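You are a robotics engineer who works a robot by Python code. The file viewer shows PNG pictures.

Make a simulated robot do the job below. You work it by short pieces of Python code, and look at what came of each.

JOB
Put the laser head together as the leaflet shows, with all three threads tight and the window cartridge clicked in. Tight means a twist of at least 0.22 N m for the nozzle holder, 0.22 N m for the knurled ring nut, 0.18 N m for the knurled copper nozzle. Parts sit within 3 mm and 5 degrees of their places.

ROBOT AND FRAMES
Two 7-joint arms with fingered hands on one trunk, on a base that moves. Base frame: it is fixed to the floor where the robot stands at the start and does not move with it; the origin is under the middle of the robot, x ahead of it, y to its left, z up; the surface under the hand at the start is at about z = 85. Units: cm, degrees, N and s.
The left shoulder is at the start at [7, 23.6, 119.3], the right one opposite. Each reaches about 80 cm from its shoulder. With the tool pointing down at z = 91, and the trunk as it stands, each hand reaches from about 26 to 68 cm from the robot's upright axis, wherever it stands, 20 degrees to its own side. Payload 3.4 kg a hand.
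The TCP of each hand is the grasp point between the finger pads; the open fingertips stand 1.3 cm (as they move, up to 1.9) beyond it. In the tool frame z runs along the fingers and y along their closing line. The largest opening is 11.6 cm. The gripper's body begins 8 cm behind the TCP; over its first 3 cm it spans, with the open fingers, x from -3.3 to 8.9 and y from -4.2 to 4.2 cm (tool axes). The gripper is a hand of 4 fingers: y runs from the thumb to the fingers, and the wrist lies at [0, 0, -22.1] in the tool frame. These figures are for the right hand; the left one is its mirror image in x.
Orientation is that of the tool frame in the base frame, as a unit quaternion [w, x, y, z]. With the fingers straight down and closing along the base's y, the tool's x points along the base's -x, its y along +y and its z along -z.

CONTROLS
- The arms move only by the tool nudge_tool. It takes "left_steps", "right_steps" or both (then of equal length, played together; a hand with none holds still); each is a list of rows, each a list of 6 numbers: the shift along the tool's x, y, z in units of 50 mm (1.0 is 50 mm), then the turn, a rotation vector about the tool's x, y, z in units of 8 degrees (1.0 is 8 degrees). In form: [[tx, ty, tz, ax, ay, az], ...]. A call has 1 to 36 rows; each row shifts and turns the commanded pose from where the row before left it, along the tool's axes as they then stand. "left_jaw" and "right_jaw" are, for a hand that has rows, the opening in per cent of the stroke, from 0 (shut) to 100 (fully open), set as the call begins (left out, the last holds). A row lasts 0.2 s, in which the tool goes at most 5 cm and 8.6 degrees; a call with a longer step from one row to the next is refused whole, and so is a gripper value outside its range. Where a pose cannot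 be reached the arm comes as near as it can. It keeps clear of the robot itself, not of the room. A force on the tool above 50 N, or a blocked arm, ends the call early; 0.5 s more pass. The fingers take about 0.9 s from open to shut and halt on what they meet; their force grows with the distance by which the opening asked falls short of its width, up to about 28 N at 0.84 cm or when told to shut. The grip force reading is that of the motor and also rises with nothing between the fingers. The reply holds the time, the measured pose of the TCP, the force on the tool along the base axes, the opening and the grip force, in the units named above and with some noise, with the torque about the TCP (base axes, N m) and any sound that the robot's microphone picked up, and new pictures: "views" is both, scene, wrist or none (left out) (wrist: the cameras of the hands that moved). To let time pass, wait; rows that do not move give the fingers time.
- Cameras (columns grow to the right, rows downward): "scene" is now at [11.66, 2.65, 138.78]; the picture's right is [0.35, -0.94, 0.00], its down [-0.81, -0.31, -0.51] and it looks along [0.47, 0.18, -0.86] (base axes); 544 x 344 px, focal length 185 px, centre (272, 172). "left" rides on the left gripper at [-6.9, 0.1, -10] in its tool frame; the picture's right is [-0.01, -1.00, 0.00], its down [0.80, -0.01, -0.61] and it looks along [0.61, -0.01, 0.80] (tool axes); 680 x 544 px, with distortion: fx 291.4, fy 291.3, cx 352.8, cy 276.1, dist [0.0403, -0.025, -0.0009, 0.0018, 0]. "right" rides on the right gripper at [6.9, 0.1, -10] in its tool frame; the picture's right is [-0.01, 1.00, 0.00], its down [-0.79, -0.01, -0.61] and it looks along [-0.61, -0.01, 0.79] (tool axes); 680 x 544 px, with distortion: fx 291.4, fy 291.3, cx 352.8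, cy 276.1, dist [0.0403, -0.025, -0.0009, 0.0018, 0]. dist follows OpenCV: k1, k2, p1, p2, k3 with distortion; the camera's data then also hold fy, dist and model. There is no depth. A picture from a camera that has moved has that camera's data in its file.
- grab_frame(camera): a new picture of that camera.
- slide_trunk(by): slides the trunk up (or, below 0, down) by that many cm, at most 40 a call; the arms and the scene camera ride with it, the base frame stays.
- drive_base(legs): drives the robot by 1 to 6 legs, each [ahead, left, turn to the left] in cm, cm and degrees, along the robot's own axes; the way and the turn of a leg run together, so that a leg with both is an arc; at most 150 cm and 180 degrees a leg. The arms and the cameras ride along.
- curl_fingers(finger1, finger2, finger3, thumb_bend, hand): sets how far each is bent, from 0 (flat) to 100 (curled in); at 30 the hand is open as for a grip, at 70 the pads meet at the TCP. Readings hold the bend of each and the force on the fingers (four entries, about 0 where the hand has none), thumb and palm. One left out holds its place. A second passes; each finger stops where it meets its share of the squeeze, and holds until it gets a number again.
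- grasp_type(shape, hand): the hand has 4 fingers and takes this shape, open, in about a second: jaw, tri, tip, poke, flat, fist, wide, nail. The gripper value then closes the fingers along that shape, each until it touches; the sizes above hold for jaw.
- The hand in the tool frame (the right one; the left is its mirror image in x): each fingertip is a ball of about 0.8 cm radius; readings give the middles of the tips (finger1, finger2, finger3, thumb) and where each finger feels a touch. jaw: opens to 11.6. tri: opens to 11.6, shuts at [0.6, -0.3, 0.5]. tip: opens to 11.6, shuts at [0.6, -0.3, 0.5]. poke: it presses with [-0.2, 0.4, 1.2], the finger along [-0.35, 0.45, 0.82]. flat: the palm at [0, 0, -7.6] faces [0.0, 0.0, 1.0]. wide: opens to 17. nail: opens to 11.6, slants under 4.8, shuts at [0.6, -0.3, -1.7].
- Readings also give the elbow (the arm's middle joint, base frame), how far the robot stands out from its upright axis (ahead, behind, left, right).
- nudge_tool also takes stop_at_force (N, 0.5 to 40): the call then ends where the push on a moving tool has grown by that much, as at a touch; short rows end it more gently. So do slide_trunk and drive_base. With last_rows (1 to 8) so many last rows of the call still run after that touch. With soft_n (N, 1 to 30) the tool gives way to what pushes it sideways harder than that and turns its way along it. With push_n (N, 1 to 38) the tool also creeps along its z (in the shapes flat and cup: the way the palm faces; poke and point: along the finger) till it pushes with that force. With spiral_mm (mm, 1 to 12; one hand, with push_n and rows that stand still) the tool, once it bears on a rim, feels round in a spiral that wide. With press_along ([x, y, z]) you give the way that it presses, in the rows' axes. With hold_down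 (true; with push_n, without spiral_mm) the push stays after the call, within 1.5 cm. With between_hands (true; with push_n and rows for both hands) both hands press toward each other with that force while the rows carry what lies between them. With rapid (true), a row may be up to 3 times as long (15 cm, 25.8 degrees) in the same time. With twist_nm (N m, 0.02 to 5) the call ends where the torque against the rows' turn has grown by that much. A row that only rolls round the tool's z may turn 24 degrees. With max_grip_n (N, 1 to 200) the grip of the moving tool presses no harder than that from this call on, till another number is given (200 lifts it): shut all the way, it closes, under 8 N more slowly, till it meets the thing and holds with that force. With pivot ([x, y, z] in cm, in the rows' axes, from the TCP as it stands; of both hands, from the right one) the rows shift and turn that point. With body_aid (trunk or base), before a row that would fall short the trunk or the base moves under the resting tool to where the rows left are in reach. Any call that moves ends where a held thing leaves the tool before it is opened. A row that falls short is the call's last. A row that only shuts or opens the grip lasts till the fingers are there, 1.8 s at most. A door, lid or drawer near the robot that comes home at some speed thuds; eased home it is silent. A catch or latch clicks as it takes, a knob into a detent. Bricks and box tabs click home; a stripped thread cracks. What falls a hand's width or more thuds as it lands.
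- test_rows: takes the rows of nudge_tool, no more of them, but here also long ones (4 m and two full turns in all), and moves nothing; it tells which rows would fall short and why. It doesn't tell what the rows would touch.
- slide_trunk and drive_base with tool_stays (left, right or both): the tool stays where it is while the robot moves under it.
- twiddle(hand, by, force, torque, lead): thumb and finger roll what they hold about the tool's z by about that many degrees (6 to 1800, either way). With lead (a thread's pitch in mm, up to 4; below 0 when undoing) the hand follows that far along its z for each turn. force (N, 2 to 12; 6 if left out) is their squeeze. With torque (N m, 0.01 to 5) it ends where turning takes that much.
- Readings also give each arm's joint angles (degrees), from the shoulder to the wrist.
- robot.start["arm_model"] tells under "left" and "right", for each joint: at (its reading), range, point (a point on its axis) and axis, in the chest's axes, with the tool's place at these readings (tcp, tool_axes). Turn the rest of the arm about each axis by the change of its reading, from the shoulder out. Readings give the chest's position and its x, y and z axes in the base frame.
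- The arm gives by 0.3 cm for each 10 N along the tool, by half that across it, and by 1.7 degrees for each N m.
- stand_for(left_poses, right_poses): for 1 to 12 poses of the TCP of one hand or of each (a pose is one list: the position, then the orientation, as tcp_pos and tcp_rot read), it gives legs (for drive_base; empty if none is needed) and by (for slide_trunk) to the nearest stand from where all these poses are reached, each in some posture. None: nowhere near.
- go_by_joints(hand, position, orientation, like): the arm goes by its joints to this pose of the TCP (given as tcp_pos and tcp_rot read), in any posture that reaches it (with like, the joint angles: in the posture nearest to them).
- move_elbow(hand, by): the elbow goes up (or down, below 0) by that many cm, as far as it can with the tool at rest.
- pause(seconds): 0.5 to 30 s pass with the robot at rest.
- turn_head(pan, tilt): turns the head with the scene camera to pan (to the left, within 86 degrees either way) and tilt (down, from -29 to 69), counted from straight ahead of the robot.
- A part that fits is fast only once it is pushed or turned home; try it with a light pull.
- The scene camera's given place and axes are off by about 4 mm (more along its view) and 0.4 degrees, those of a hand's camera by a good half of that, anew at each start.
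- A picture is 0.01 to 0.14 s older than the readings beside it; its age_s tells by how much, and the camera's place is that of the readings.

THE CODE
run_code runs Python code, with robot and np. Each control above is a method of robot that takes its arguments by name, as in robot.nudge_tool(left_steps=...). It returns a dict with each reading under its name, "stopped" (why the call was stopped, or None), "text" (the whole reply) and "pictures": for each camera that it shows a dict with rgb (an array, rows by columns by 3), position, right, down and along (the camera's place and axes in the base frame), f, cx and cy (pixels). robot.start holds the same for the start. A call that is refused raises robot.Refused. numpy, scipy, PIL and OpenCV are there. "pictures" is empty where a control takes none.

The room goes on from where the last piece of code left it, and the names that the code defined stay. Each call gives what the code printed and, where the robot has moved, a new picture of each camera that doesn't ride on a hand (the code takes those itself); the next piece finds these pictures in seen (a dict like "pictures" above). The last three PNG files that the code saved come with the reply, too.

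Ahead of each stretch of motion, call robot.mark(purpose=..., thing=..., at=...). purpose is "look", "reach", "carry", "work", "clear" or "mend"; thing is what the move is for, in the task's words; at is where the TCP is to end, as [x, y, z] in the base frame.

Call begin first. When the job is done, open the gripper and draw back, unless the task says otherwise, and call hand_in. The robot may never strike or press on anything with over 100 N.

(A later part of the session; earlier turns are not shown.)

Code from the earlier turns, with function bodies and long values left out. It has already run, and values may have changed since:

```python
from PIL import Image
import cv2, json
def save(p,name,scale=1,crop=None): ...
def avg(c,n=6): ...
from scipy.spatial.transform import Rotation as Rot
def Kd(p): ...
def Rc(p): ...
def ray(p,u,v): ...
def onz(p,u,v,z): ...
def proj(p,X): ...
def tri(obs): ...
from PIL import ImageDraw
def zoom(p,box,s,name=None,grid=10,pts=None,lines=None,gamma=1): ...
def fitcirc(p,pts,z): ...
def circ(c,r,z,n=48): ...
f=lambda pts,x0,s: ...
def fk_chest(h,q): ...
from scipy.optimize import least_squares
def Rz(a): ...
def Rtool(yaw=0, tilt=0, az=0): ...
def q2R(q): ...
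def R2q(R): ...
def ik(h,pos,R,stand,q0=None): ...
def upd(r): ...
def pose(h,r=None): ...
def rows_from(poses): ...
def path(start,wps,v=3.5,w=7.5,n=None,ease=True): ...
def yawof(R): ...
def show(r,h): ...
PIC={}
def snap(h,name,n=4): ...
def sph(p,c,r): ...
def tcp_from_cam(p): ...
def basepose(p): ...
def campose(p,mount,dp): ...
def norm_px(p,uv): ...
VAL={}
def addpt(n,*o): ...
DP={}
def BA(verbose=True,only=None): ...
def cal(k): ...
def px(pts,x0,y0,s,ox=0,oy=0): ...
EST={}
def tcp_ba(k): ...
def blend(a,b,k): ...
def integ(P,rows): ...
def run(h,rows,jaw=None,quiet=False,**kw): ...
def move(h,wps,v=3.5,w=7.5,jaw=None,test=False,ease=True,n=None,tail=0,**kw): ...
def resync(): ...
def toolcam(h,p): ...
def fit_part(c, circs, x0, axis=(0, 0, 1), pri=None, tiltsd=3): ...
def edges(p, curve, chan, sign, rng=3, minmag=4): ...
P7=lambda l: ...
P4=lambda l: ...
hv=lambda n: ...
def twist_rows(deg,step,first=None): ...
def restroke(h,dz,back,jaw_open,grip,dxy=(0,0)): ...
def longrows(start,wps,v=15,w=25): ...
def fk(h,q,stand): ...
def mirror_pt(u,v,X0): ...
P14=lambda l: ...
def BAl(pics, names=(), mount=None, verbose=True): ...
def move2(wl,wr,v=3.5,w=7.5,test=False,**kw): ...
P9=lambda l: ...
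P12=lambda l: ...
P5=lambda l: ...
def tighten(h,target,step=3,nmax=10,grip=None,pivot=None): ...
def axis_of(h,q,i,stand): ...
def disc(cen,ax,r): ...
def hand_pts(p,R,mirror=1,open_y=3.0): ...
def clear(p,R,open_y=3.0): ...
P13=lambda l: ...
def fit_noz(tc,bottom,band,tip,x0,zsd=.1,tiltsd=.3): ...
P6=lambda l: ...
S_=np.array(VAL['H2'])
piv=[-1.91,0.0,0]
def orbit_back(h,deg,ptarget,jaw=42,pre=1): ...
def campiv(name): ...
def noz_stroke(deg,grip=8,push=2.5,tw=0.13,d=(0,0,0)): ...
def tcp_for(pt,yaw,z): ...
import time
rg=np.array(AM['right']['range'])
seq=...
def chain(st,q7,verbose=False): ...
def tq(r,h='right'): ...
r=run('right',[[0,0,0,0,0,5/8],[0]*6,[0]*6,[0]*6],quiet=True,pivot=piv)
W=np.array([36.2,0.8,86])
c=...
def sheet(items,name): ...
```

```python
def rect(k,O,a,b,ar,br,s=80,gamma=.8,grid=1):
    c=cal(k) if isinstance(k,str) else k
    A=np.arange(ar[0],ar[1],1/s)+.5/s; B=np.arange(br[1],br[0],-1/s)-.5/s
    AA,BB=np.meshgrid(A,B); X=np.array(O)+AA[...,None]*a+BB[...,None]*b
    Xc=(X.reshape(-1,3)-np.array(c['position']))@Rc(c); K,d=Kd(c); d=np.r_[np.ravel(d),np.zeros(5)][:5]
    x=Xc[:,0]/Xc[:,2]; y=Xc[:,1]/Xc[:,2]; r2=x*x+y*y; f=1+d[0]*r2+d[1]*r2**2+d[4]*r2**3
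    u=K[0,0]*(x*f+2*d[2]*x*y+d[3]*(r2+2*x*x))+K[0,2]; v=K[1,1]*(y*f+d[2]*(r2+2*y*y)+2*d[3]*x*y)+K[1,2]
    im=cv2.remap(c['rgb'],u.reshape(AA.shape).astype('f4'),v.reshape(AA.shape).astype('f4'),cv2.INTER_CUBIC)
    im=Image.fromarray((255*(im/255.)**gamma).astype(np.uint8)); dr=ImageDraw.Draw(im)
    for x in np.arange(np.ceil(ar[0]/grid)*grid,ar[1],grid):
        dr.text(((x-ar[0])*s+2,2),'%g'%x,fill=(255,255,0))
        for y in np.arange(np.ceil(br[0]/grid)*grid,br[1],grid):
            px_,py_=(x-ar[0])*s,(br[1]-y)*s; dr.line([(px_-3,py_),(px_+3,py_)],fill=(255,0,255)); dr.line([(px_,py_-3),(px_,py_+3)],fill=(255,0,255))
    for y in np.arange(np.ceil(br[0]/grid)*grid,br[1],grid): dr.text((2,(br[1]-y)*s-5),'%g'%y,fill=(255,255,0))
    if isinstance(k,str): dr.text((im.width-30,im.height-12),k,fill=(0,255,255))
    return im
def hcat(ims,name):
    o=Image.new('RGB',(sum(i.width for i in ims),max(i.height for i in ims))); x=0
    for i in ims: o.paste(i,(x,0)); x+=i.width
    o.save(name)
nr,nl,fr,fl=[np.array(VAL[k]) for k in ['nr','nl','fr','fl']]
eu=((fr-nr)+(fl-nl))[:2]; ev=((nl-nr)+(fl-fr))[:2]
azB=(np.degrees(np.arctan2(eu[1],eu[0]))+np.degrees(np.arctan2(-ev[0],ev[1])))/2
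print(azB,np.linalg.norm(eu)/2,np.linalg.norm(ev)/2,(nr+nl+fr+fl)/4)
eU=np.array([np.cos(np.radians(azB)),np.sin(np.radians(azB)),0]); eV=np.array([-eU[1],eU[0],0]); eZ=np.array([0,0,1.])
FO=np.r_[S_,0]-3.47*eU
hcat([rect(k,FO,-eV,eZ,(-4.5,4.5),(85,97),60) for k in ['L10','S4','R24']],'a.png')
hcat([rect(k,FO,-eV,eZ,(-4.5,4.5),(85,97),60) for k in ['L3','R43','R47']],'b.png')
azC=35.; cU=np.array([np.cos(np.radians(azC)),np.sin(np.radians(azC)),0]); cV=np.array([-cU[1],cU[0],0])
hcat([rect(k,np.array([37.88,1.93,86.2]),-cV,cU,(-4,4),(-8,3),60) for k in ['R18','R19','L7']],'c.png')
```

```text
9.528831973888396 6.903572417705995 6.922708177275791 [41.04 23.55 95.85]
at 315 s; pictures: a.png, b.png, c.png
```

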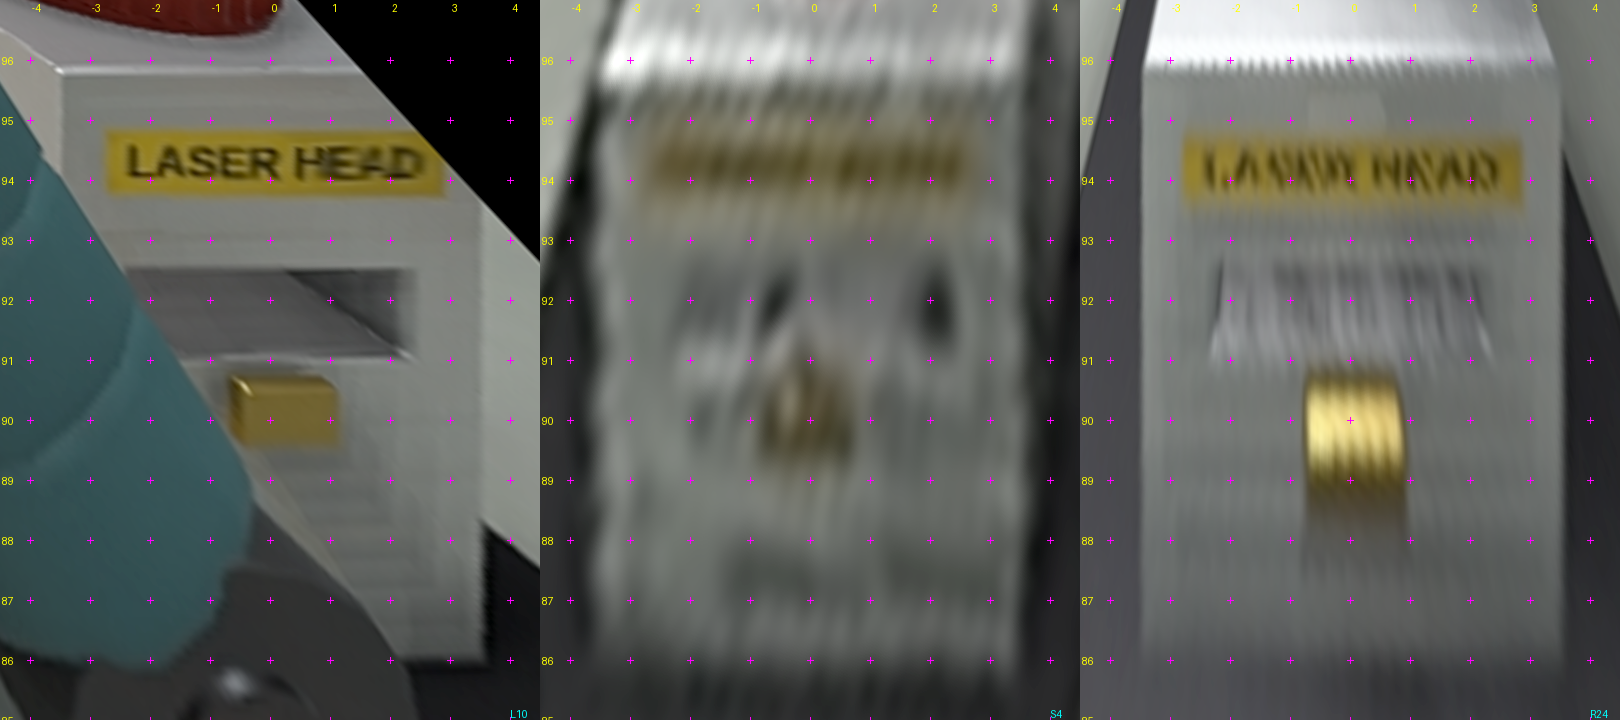

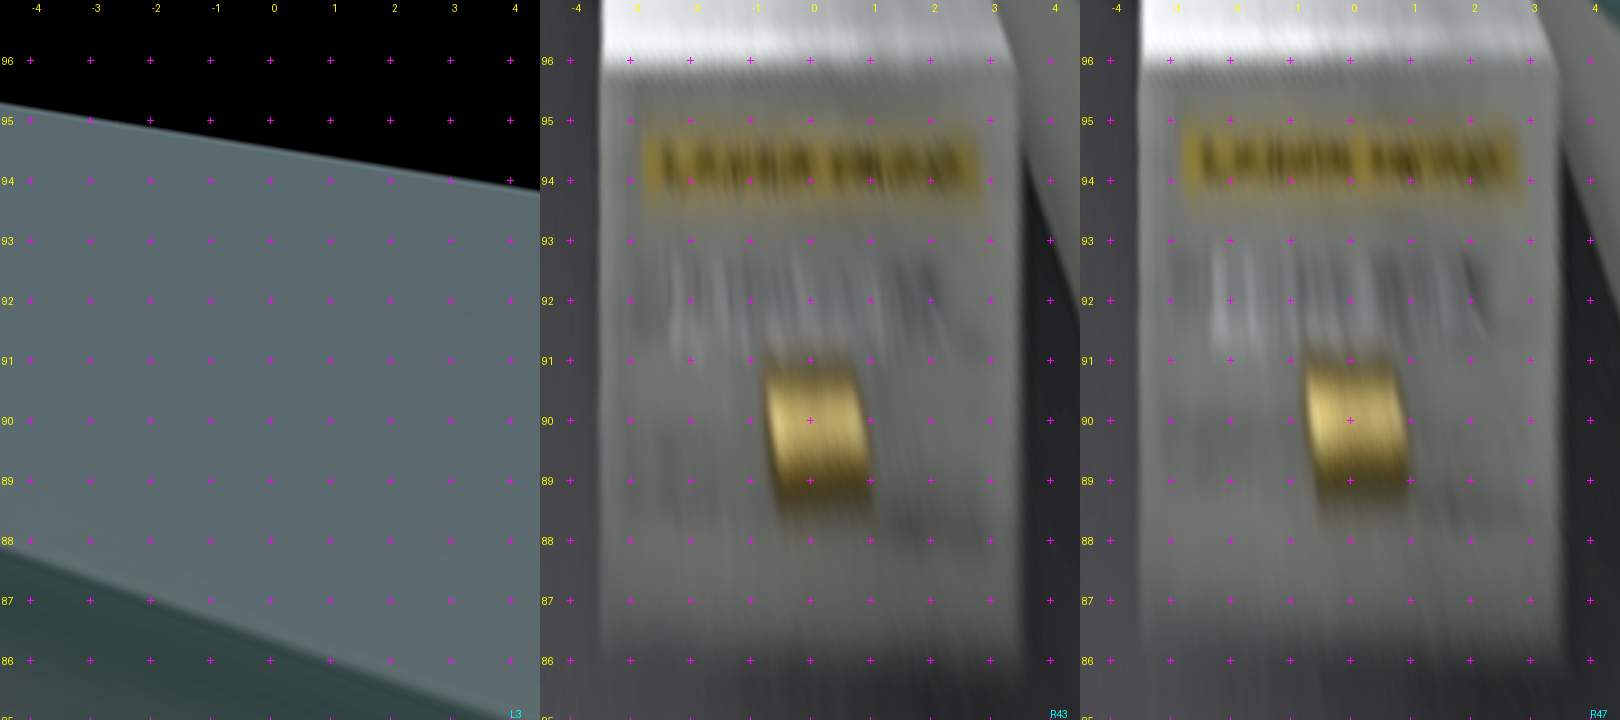

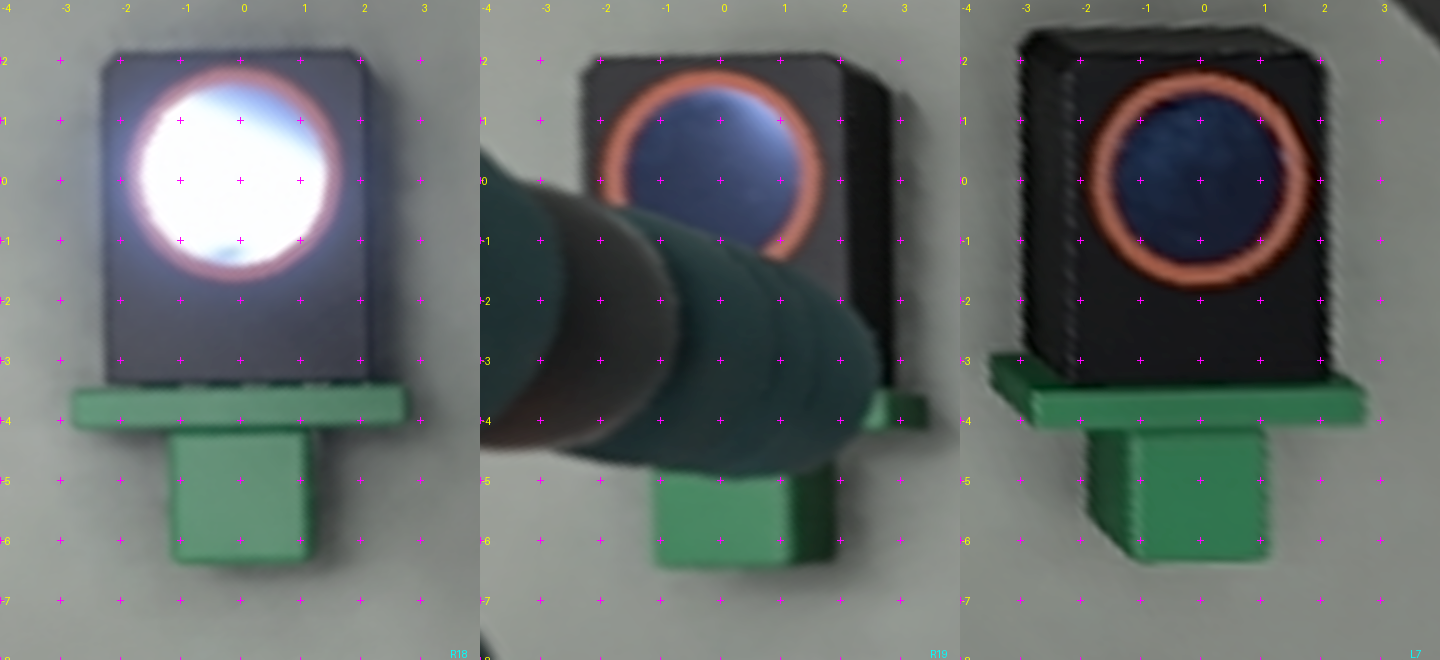

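```python
def ikm(pos,R,stand,q0):
    bx,by,hd,zc=stand; Rb=Rz(hd); p=Rb.T@(np.array(pos)-[bx,by,zc]); Rt=Rb.T@R
    def res(q):
        t,Rr,pts=fk_chest('right',q); m=np.minimum(q-rg[:,0],rg[:,1]-q)
        return np.r_[t-p,20*Rot.from_matrix(Rr@Rt.T).as_rotvec(),0.004*np.maximum(25-m,0),0.0003*(q-q0)]
    s=least_squares(res,np.clip(q0,rg[:,0]+2,rg[:,1]-2),bounds=(rg[:,0]+1,rg[:,1]-1))
    q=s.x; t,Rr,pts=fk_chest('right',q)
    return q,np.linalg.norm(s.fun[:6]),np.minimum(q-rg[:,0],rg[:,1]-q).min(),Rb@pts[3]+[bx,by,zc]
CW=np.array([37.84,1.99,0])
pin=CW-5.05*cU
print(pin)
pickT=tcp_for(pin[:2],35,86.45); print(pickT[0])
for z in [130,133,136,139,142]:
    q=np.array([70,40,-130,130,-140,65,-160.]); out=[]
    for nm,(p,R) in [('above',(pickT[0]+[0,0,7],pickT[1])),('pick',pickT)]+seq[1:]:
        q,e,m,el=ikm(p,R,(7.9,2.4,34,z),q); out.append('%s e%.2f m%.0f %s'%(nm,e,m,np.round(q).astype(int).tolist()))
    print(z,' | '.join(out))
p0,R0=EST['right']
rows=path((p0,R0),[(p0+[0,0,6],None),(pickT[0]+[0,3,12],Rtool(30)),(pickT[0],pickT[1])],v=4.5,w=8)
print(len(rows)); print(robot.test_rows(right_steps=rows)['text'])
```

```text
[33.7  -0.91  0.  ]
[32.15 -2.   86.45]
130 above e3.63 m1 [99, 35, -143, 143, -119, 58, -159] | pick e0.00 m3 [73, 50, -136, 141, -146, 67, -163] | mid e0.00 m10 [71, 24, -112, 134, -123, 83, -140] | pre e0.00 m31 [68, 8, -103, 109, -116, 83, -140] | ins e0.00 m24 [82, 11, -111, 105, -104, 70, -148]
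133 above e1.93 m1 [86, 43, -140, 143, -133, 65, -160] | pick e0.00 m9 [69, 47, -136, 135, -149, 64, -162] | mid e0.00 m14 [67, 24, -114, 130, -128, 81, -142] | pre e0.00 m30 [64, 7, -105, 106, -120, 81, -141] | ins e0.00 m24 [80, 9, -115, 101, -106, 66, -148]
136 above e0.00 m1 [74, 51, -135, 143, -145, 68, -164] | pick e0.00 m10 [65, 45, -136, 129, -151, 61, -162] | mid e0.00 m18 [63, 23, -116, 126, -132, 78, -143] | pre e0.00 m29 [60, 7, -106, 101, -123, 79, -143] | ins e0.00 m24 [78, 7, -119, 97, -107, 62, -148]
139 above e0.00 m7 [70, 48, -136, 137, -148, 65, -163] | pick e0.00 m11 [61, 42, -136, 122, -153, 58, -161] | mid e0.00 m23 [60, 23, -117, 121, -135, 76, -145] | pre e0.00 m27 [57, 6, -108, 97, -126, 76, -145] | ins e0.00 m23 [76, 5, -122, 92, -108, 59, -149]
142 above e0.00 m10 [66, 46, -136, 131, -151, 62, -162] | pick e0.00 m10 [58, 39, -135, 115, -154, 55, -160] | mid e0.00 m26 [57, 22, -119, 116, -138, 72, -146] | pre e0.00 m25 [54, 5, -109, 91, -129, 72, -147] | ins e0.00 m22 [71, 3, -123, 87, -111, 57, -150]
17
right hand would fall short: row 10, 11, 12, 13, 14, 15, 16, 17 (row 10: joint 4 at its end (1 is at the shoulder); short by 0.5 cm and 1.0 degrees; the last pose is in reach with the trunk moved by 10.0 cm; with body_aid the robot looks for a place from which the rows are in reach)
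right fingertips at the last pose, as now bent (base frame): [[29.9, -2.2, 85.9], [32.4, 0.7, 85.7], [34.4, -2.1, 85.8], [30.4, -3.1, 86.0]]
at 317 s; pictures: scene
```

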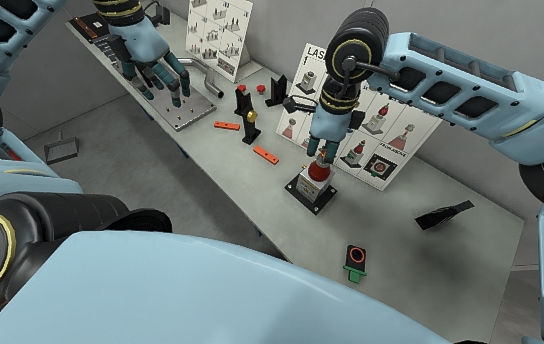

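```python
robot.mark(purpose='clear',thing='knurled copper nozzle',at=[40.0,25.0,126.0])
r=run('right',[[0]*6],jaw=42,quiet=True); show(r,'right')
r=upd(robot.slide_trunk(by=21)); resync(); show(r,'right'); print(r['chest position'],r['left_tcp_pos'])
p=snap('right','R51'); save(p,'a.png',1.5)
p0,R0=EST['right']
abv=pickT[0]+np.array([0,0,4.0])
rows=path((p0,R0),[(np.array([35.5,8,101.]),Rtool(15)),(abv,pickT[1])],v=4.0,w=8)
t=robot.test_rows(right_steps=rows+rows_from([(abv,pickT[1]),(pickT[0],pickT[1])])); print(len(rows),t['text'])
```

```text
t 318.6 stopped: None | pos [ 39.93  25.14 105.04] yaw -52.1 z [0.004, 0.0, -1.0] F [0.4, -0.3, -0.3] M [0.01, 0.01, -0.01] gap 4.89 grip 0.1
   tips [[1.93, 3.18, 0.47], [-1.84, 3.24, 0.43], [-1.94, -3.29, 0.37], [1.79, -3.19, 0.42]] ff [0.0, 0.0, 0.0, 0.1, 0.0, 0.0] q [95.7, 16.5, -82.2, 100.9, -83.2, 98.2, -98.8]
    left_mean force : [-0.2, 0.07, -0.12]
    right_mean force : [0.03, 0.14, 0.58]
    right joints allow a turn about the tool's z of : [320.0, -70.0]
t 321.9 stopped: None | pos [ 39.88  25.16 125.98] yaw -52.1 z [0.004, 0.0, -1.0] F [-0.2, 0.2, -0.6] M [0.02, -0.02, 0.02] gap 4.9 grip 0.0
   tips [[1.93, 3.18, 0.47], [-1.84, 3.24, 0.43], [-1.94, -3.29, 0.37], [1.79, -3.19, 0.42]] ff [0.0, 0.0, 0.1, 0.0, 0.1, 0.1] q [96.6, 16.8, -82.9, 101.1, -82.5, 97.5, -98.8]
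[7.76, 2.62, 140.31] [18.12, 53.09, 134.02]
15 every row is in reach
right fingertips at the last pose, as now bent (base frame): [[28.7, -0.5, 86.0], [31.7, 1.7, 86.1], [35.5, -3.7, 86.1], [32.4, -5.7, 86.1]]
at 322 s; pictures: scene, a.png
```

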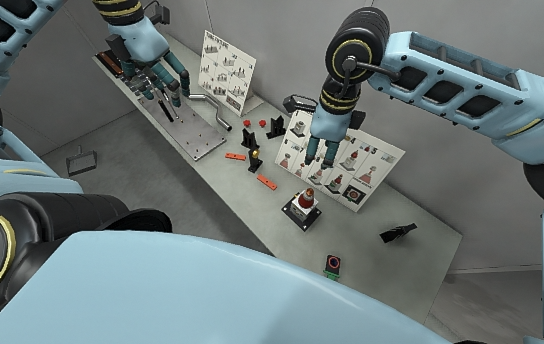

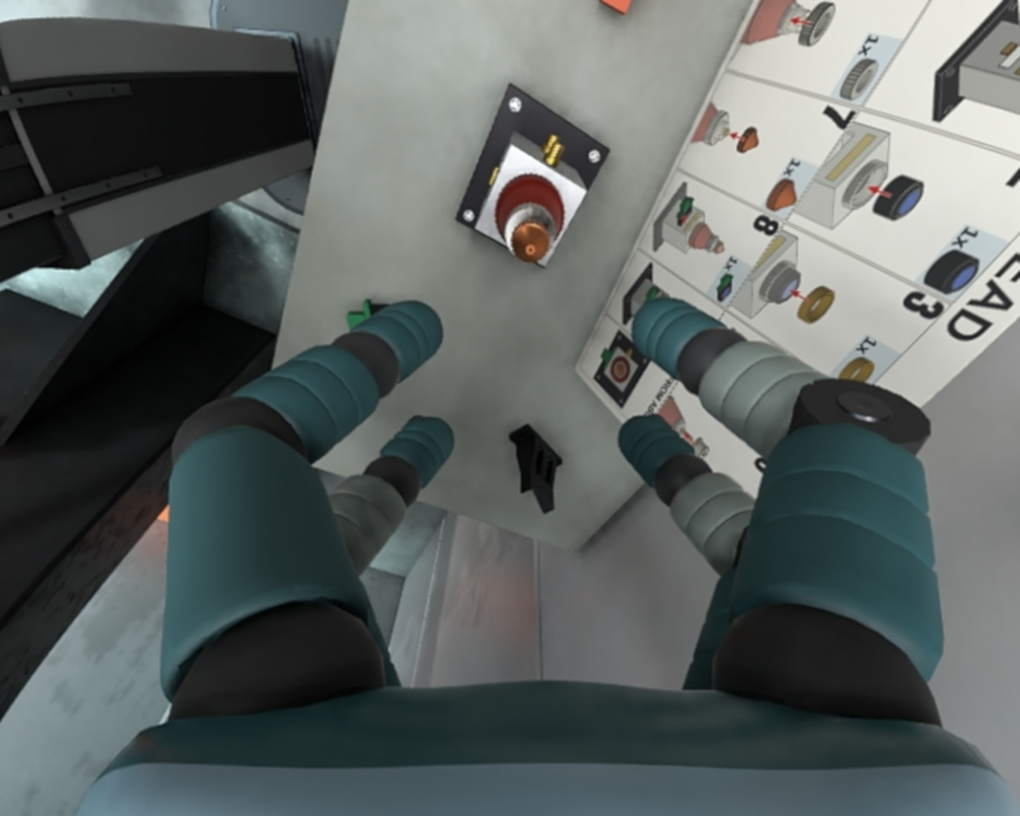

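```python
robot.mark(purpose='reach',thing='window cartridge',at=[32.15,-2.0,86.45])
r=run('right',rows)
p=snap('right','R52',6); save(p,'a.png',1.5)
print(tcp_from_cam(p)[0])
hcat([rect('R52',np.array([37.88,1.93,z]),-cV,cU,(-4,4),(-8,3),80) for z in [86.2,85.0]],'b.png')
```

```text
t 326.3 stopped: None | pos [32.08 -2.21 90.57] yaw 35.0 z [-0.004, 0.001, -1.0] F [0.1, 0.2, 0.4] M [0.03, -0.01, 0.0] gap 4.9 grip 0.1
   tips [[1.93, 3.18, 0.47], [-1.84, 3.24, 0.43], [-1.94, -3.29, 0.37], [1.79, -3.19, 0.42]] ff [0.0, 0.1, 0.1, 0.0, 0.0, 0.1] q [63.6, 45.9, -134.8, 128.4, -152.2, 61.2, -162.8]
    right joints allow a turn about the tool's z of : [360.0, -20.0]
   est [32.13 -2.06 90.49] pred [32.15 -2.   90.45]
[32.03 -2.32 90.55]
at 326 s; pictures: scene, a.png, b.png
```

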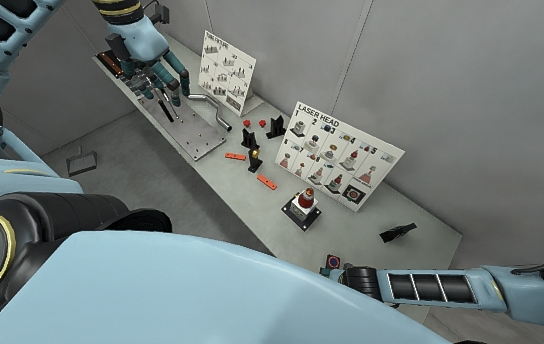

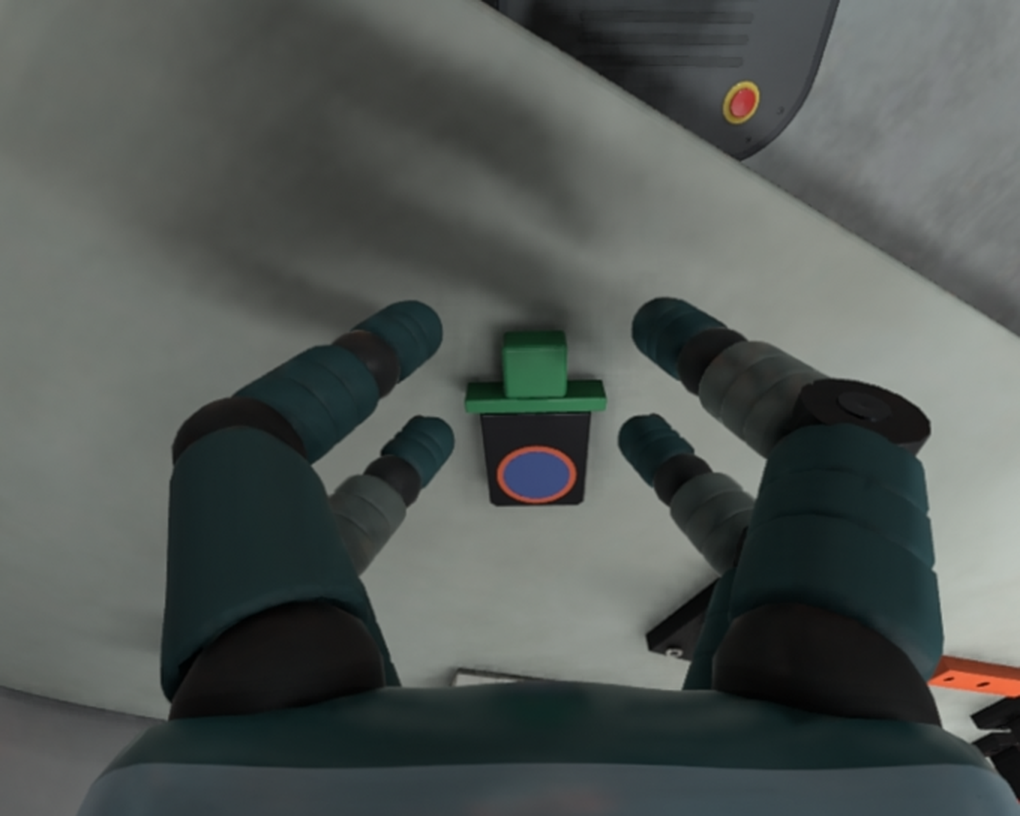

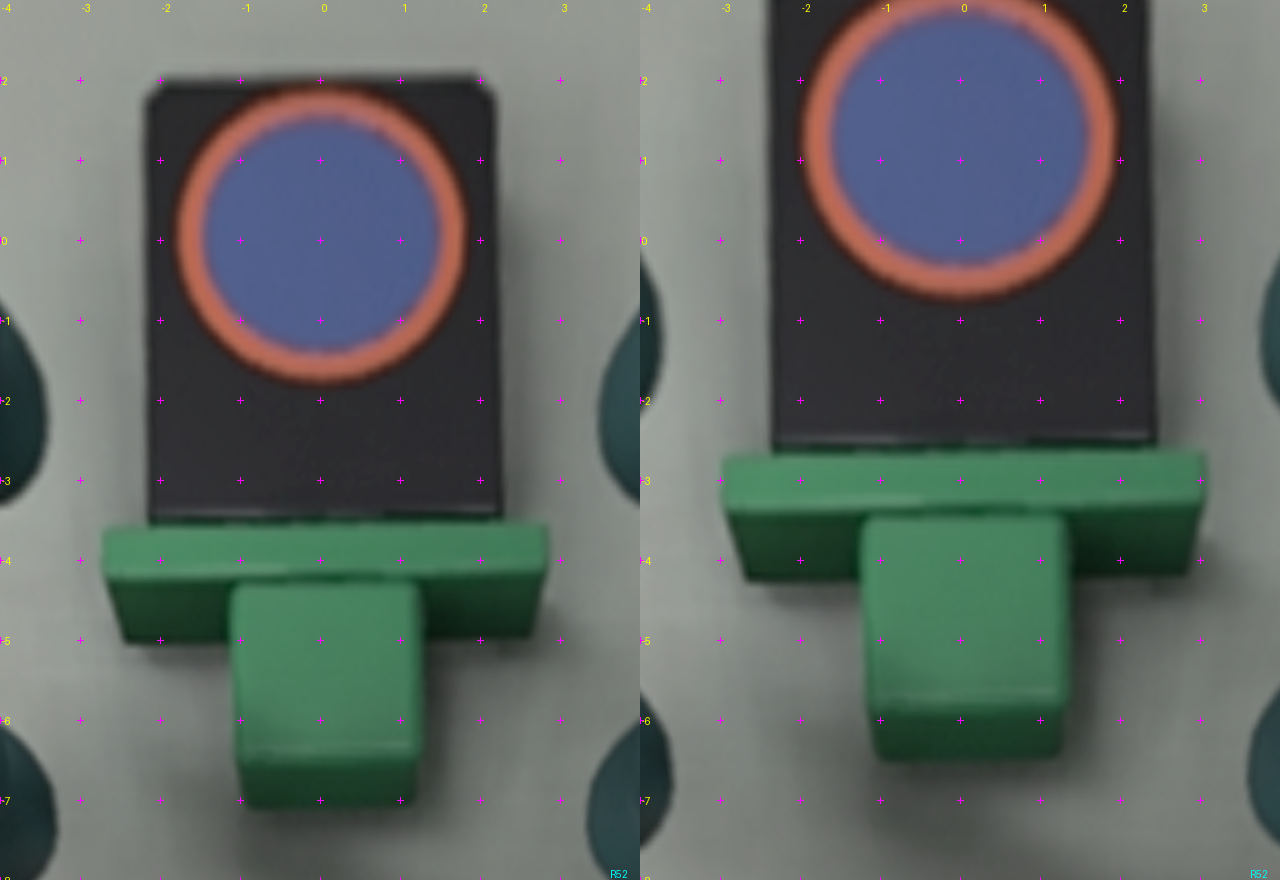

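```python
pc,Rcam=tcp_from_cam(PIC['R52']); print(yawof(Rcam),Rcam[:,2])
tgt=np.array([32.13,-2.23,86.40])
p0,R0=EST['right']
goal=p0+(tgt-pc)
r=move('right',[(p0+[(tgt-pc)[0],(tgt-pc)[1],-2.0],Rtool(35.8)),(goal,None)],v=1.3,tail=2)
p=snap('right','R53',6); print(tcp_from_cam(p)[0],yawof(tcp_from_cam(p)[1]))
zoom(cal('R53'),(240,170,470,400),4,'a.png')
hcat([rect('R53',np.array([37.88,1.93,z]),-cV,cU,(-4,4),(-8,3),80) for z in [86.2,85.0]],'b.png')
```

```text
35.053185474778296 [-0. -0. -1.]
t 328.0 stopped: None | pos [32.09 -1.96 86.25] yaw 35.6 z [-0.006, -0.002, -1.0] F [0.0, -1.1, 2.5] M [0.0, 0.11, -0.01] gap 4.9 grip 0.1
   tips [[1.93, 3.18, 0.47], [-1.84, 3.24, 0.43], [-1.94, -3.29, 0.37], [1.79, -3.19, 0.42]] ff [1.7, 0.0, 0.0, 0.0, 0.7, 0.0] q [58.7, 41.3, -134.5, 118.9, -153.7, 56.5, -162.4]
    left_mean force : [-0.24, 0.37, -0.31]
    right_mean force : [0.41, 0.01, 1.63]
    right_touch : [[1.67, 3.45, 1.27], None, None, [1.88, -3.49, 1.29]]
    right joints allow a turn about the tool's z of : [360.0, -20.0]
   est [32.19 -1.97 86.31] pred [32.23 -1.97 86.33]
[32.1  -2.06 86.42] 35.55534665720741
at 328 s; pictures: scene, a.png, b.png
```

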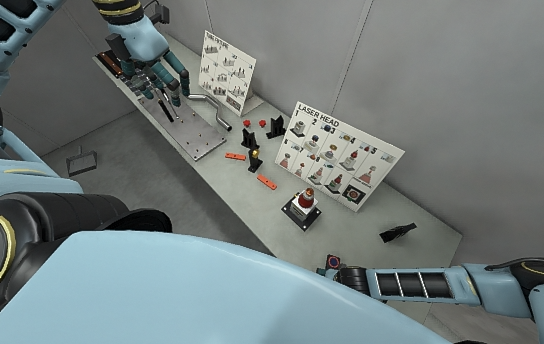

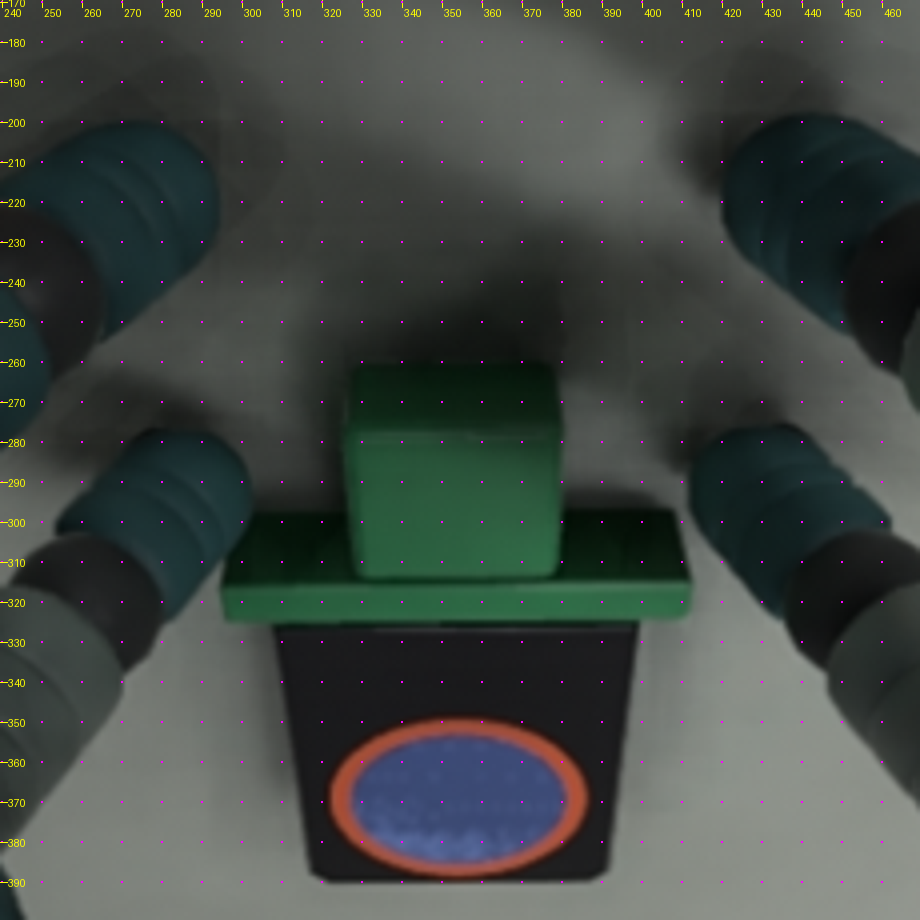

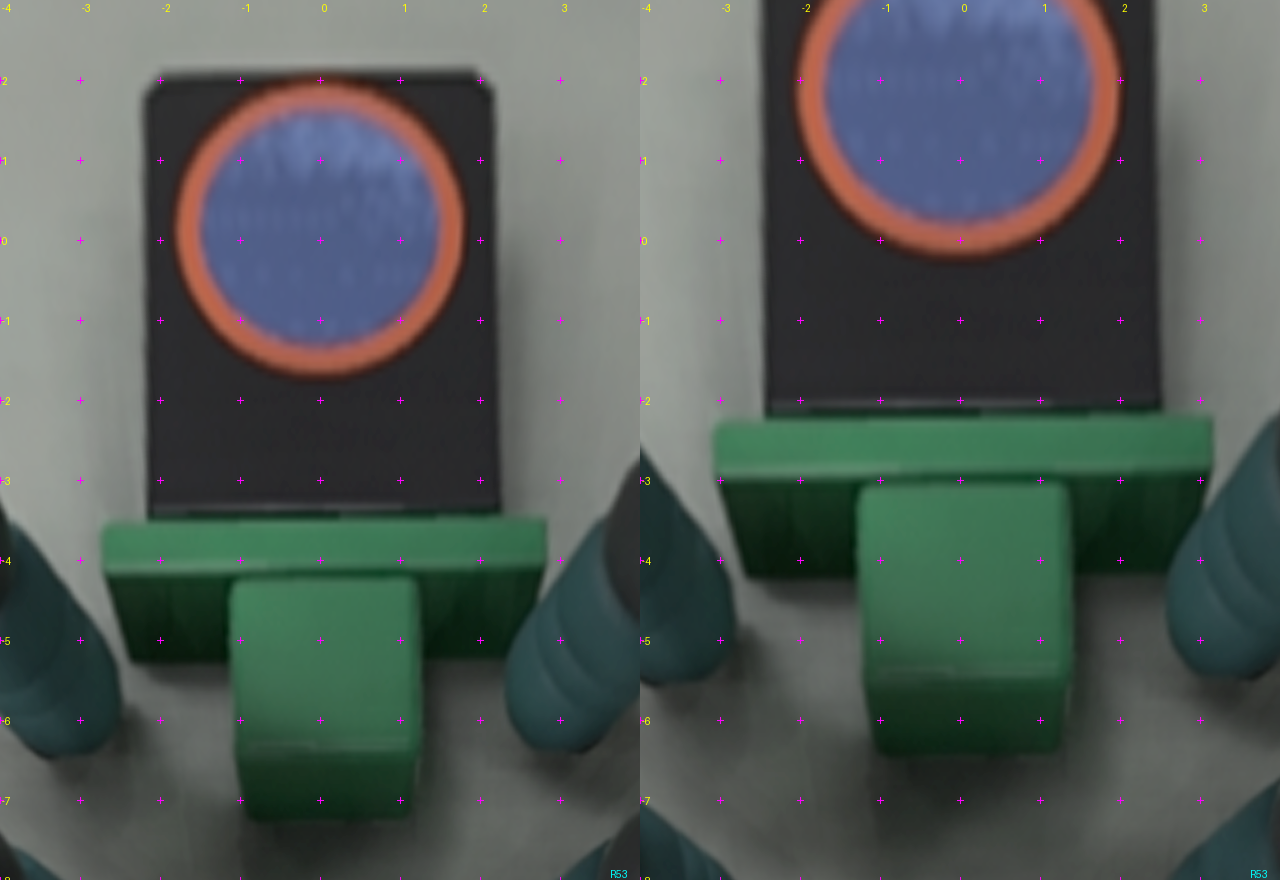

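```python
run('right',[[0,-0.14/5,-0.03/5,0,0,0.25/8]],quiet=True)
r=run('right',[[0]*6],jaw=0,max_grip_n=20)
p=snap('right','R54',6)
zoom(cal('R54'),(240,170,470,400),4,'a.png')
```

```text
t 329.6 stopped: None | pos [32.17 -2.09 86.32] yaw 35.6 z [-0.004, -0.001, -1.0] F [0.3, 0.6, 1.2] M [0.0, 0.01, 0.0] gap 3.35 grip 0.0
   tips [[1.87, 2.5, 0.47], [-1.92, 2.51, 0.45], [-1.9, -2.55, 0.41], [1.84, -2.32, 0.44]] ff [1.1, 0.0, 0.1, 0.0, 0.3, 0.1] q [58.8, 41.5, -134.6, 119.1, -153.9, 56.5, -162.4]
    left_mean force : [0.17, 0.07, -0.18]
    right_mean force : [0.04, 0.06, 1.12]
    right_touch : [[1.64, 2.72, 1.45], None, None, None]
    right joints allow a turn about the tool's z of : [360.0, -20.0]
   est [32.22 -2.09 86.33] pred [32.25 -2.1  86.33]
at 330 s; pictures: scene, a.png
```

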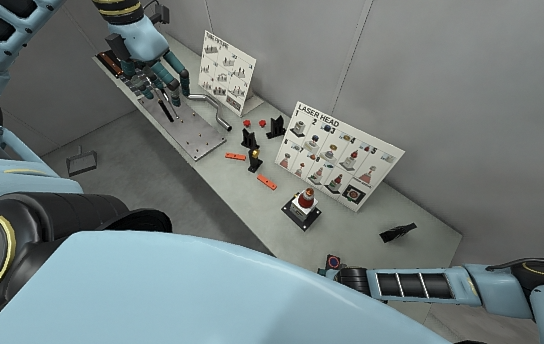

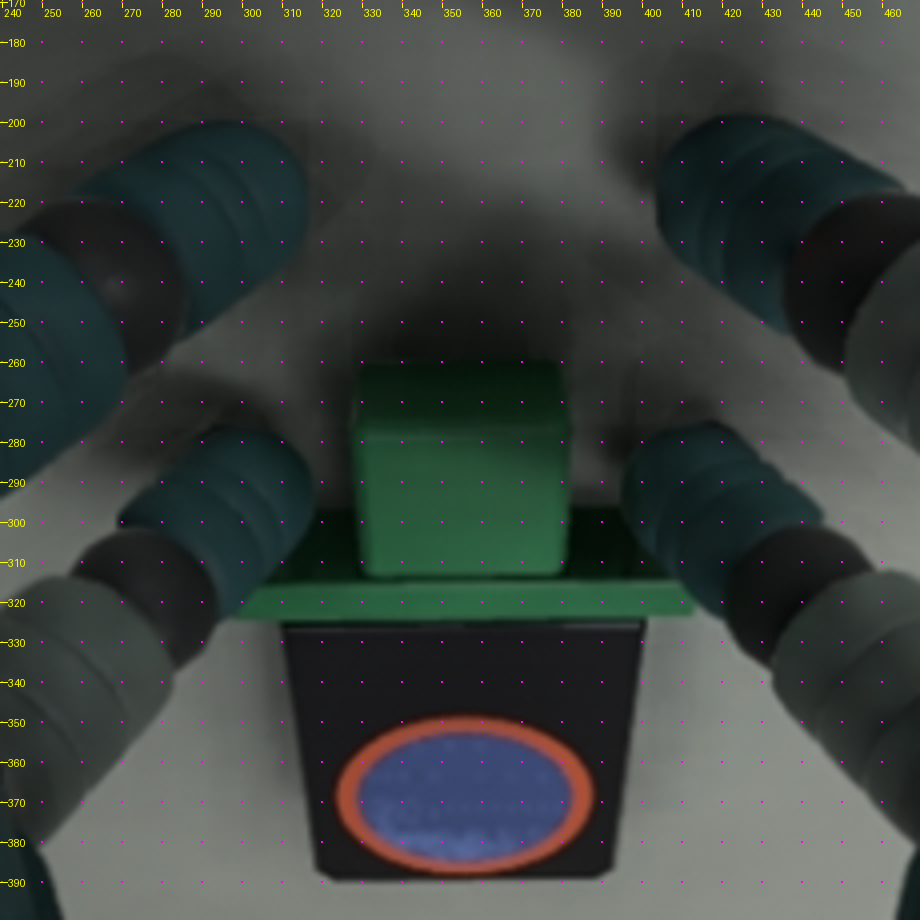

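```python
r=run('right',[[0,0,-0.08/5,0,0,0]]+[[0]*6]*5,jaw=0,max_grip_n=20)
p=snap('right','R54',6)
zoom(cal('R54'),(240,170,470,400),4,'a.png')
```

```text
t 331.4 stopped: None | pos [32.21 -2.01 86.49] yaw 35.6 z [-0.004, -0.001, -1.0] F [0.0, 0.3, 0.5] M [0.01, 0.02, -0.02] gap 0.46 grip 19.8
   tips [[1.9, 0.62, 0.47], [-1.9, 1.82, 0.54], [-1.83, -1.98, 0.49], [1.84, -0.68, 0.41]] ff [0.0, 1.7, 1.6, 0.0, 0.0, 0.1] q [59.0, 41.6, -134.6, 119.3, -153.8, 56.6, -162.4]
    left_mean force : [0.13, 0.0, 0.11]
    right_mean force : [-0.18, 0.03, 0.17]
    right_touch : [None, [-1.94, 1.14, 0.54], [-1.9, -1.23, 0.47], None]
    right joints allow a turn about the tool's z of : [360.0, -20.0]
   est [32.22 -2.07 86.43] pred [32.22 -2.09 86.41]
at 331 s; pictures: scene, a.png
```

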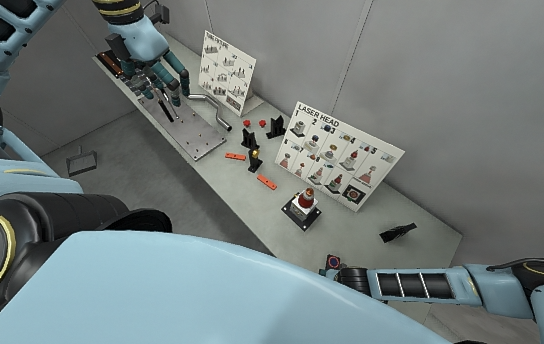

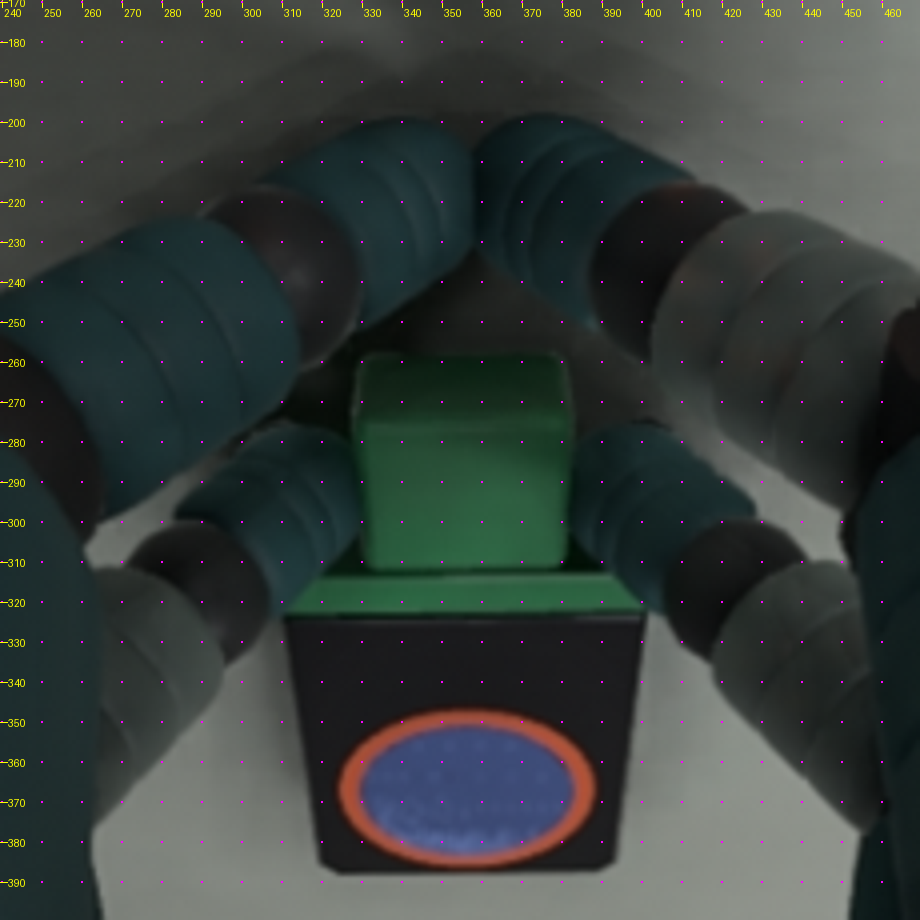

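```python
r=run('right',[[0]*6],jaw=0,max_grip_n=20)
p=snap('right','R54',6)
zoom(cal('R54'),(240,170,470,400),4,'a.png')
```

```text
t 331.8 stopped: None | pos [32.22 -2.02 86.45] yaw 35.6 z [-0.004, -0.001, -1.0] F [-0.1, 0.1, -0.2] M [0.0, -0.03, -0.02] gap 0.65 grip 20.2
   tips [[1.86, 0.47, 0.4], [-1.85, 1.6, 0.37], [-1.84, -1.81, 0.43], [1.84, -0.53, 0.3]] ff [0.0, 17.2, 17.1, 0.1, 0.0, 0.1] q [58.9, 41.6, -134.6, 119.2, -153.8, 56.6, -162.4]
    left_mean force : [-0.42, 0.33, -0.12]
    right_mean force : [-0.44, 0.14, -0.28]
    right_touch : [None, [-1.91, 1.08, 0.52], [-1.92, -1.29, 0.34], None]
    right joints allow a turn about the tool's z of : [360.0, -20.0]
   est [32.22 -2.05 86.44] pred [32.22 -2.07 86.43]
at 334 s; pictures: scene, a.png
```

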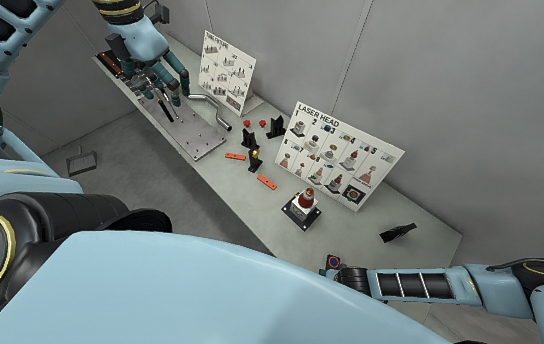

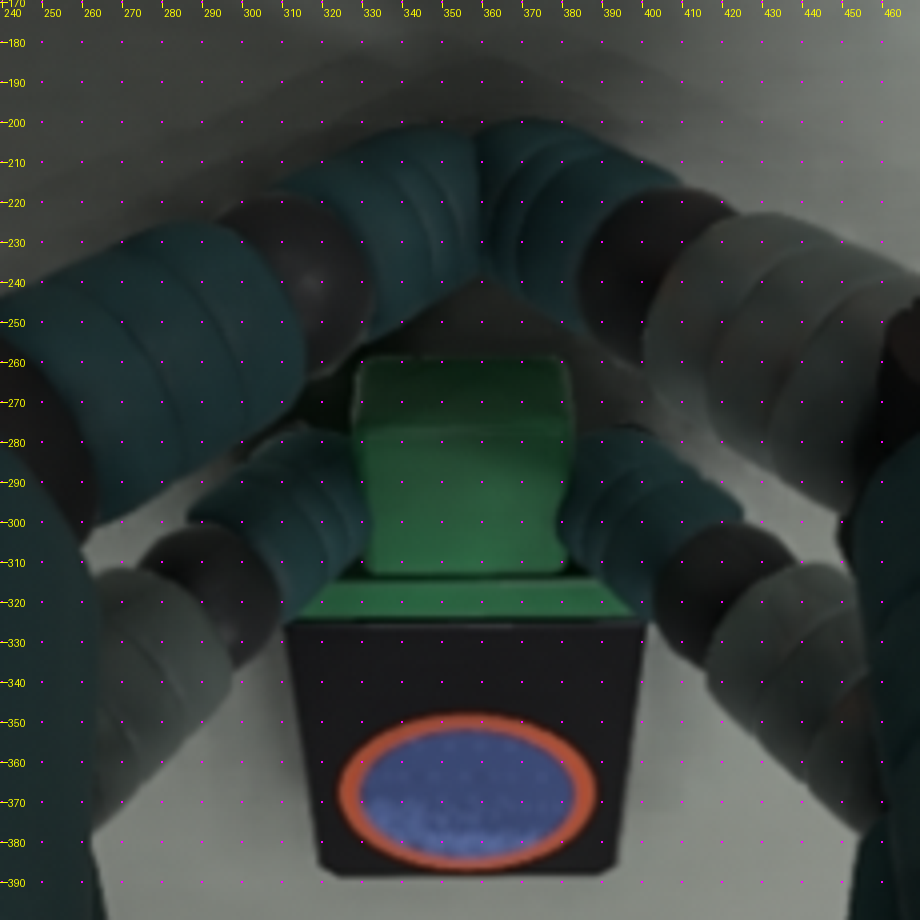

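```python
robot.mark(purpose='carry',thing='window cartridge',at=[33.8,22.3,92.6])
p0,R0=EST['right']
r=move('right',[(p0+[0,0,2.0],None)],v=0.8,tail=0)
p=snap('right','R55',6)
a=zoom(cal('R54'),(290,240,420,400),5); b=zoom(cal('R55'),(290,240,420,400),5); hcat([a,b],'a.png')
```

```text
t 335.2 stopped: None | pos [32.31 -2.08 88.38] yaw 35.6 z [-0.006, -0.002, -1.0] F [-0.9, -0.2, -0.2] M [0.01, 0.02, 0.01] gap 0.65 grip 20.3
   tips [[1.86, 0.47, 0.4], [-1.85, 1.6, 0.37], [-1.84, -1.81, 0.43], [1.84, -0.53, 0.3]] ff [0.0, 17.0, 17.0, 0.0, 0.1, 0.0] q [61.5, 43.5, -134.9, 123.6, -152.7, 58.6, -162.9]
    right_touch : [None, [-1.91, 1.2, 0.45], [-1.93, -1.28, 0.38], None]
    right joints allow a turn about the tool's z of : [360.0, -20.0]
   est [32.25 -2.06 88.42] pred [32.22 -2.05 88.44]
at 337 s; pictures: scene, a.png
```

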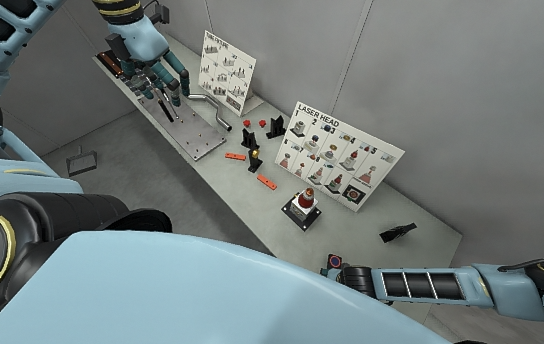

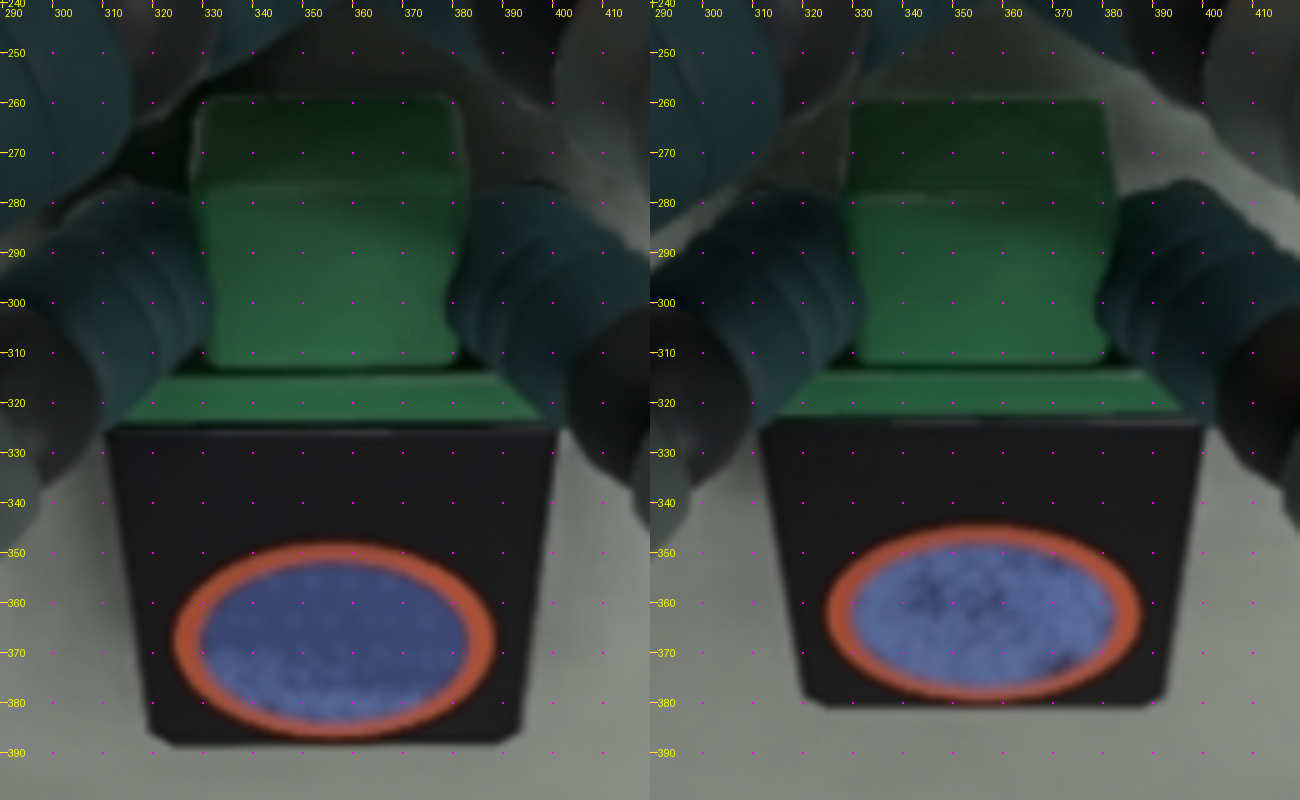

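```python
def tipedge(p,v0=365,v1=395):
    a=p['rgb'].astype(float).mean(2)[:,335:378].mean(1); s=a[v0:v1]
    lo=np.min(s); hi=np.mean(s[-3:]); i=np.argmin(s)
    j=len(s)-1
    while s[j]>(lo+hi)/2: j-=1
    return v0+j+((lo+hi)/2-s[j])/(s[j+1]-s[j])
def ringc(p,box=(315,335,400,400)):
    a=p['rgb'].astype(float)[box[1]:box[3],box[0]:box[2]]; w=np.clip(a[...,0]-a[...,2]-30,0,None)
    yy,xx=np.mgrid[box[1]:box[3],box[0]:box[2]]; return (w*xx).sum()/w.sum(),(w*yy).sum()/w.sum()
for k in ['R53','R54','R55']: print(k,ringc(PIC[k]))
for i in range(4):
    g=robot.grab_frame(camera='right'); pp=g['pictures']['right']; print(g.get('clock'),ringc(pp)); time.sleep(.4)
```

```text
R53 (np.float64(354.8253239982124), np.float64(367.3223000148965))
R54 (np.float64(357.0978464419476), np.float64(365.67228464419475))
R55 (np.float64(357.1491769547325), np.float64(360.3183965858863))
None (np.float64(357.09367463653274), np.float64(360.30758630193617))
None (np.float64(357.1205175458804), np.float64(360.23550641173307))
None (np.float64(357.18824771287825), np.float64(360.2741027445461))
None (np.float64(357.2074508700719), np.float64(360.24972873045857))
at 341 s; pictures: none, as the robot has not moved
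```

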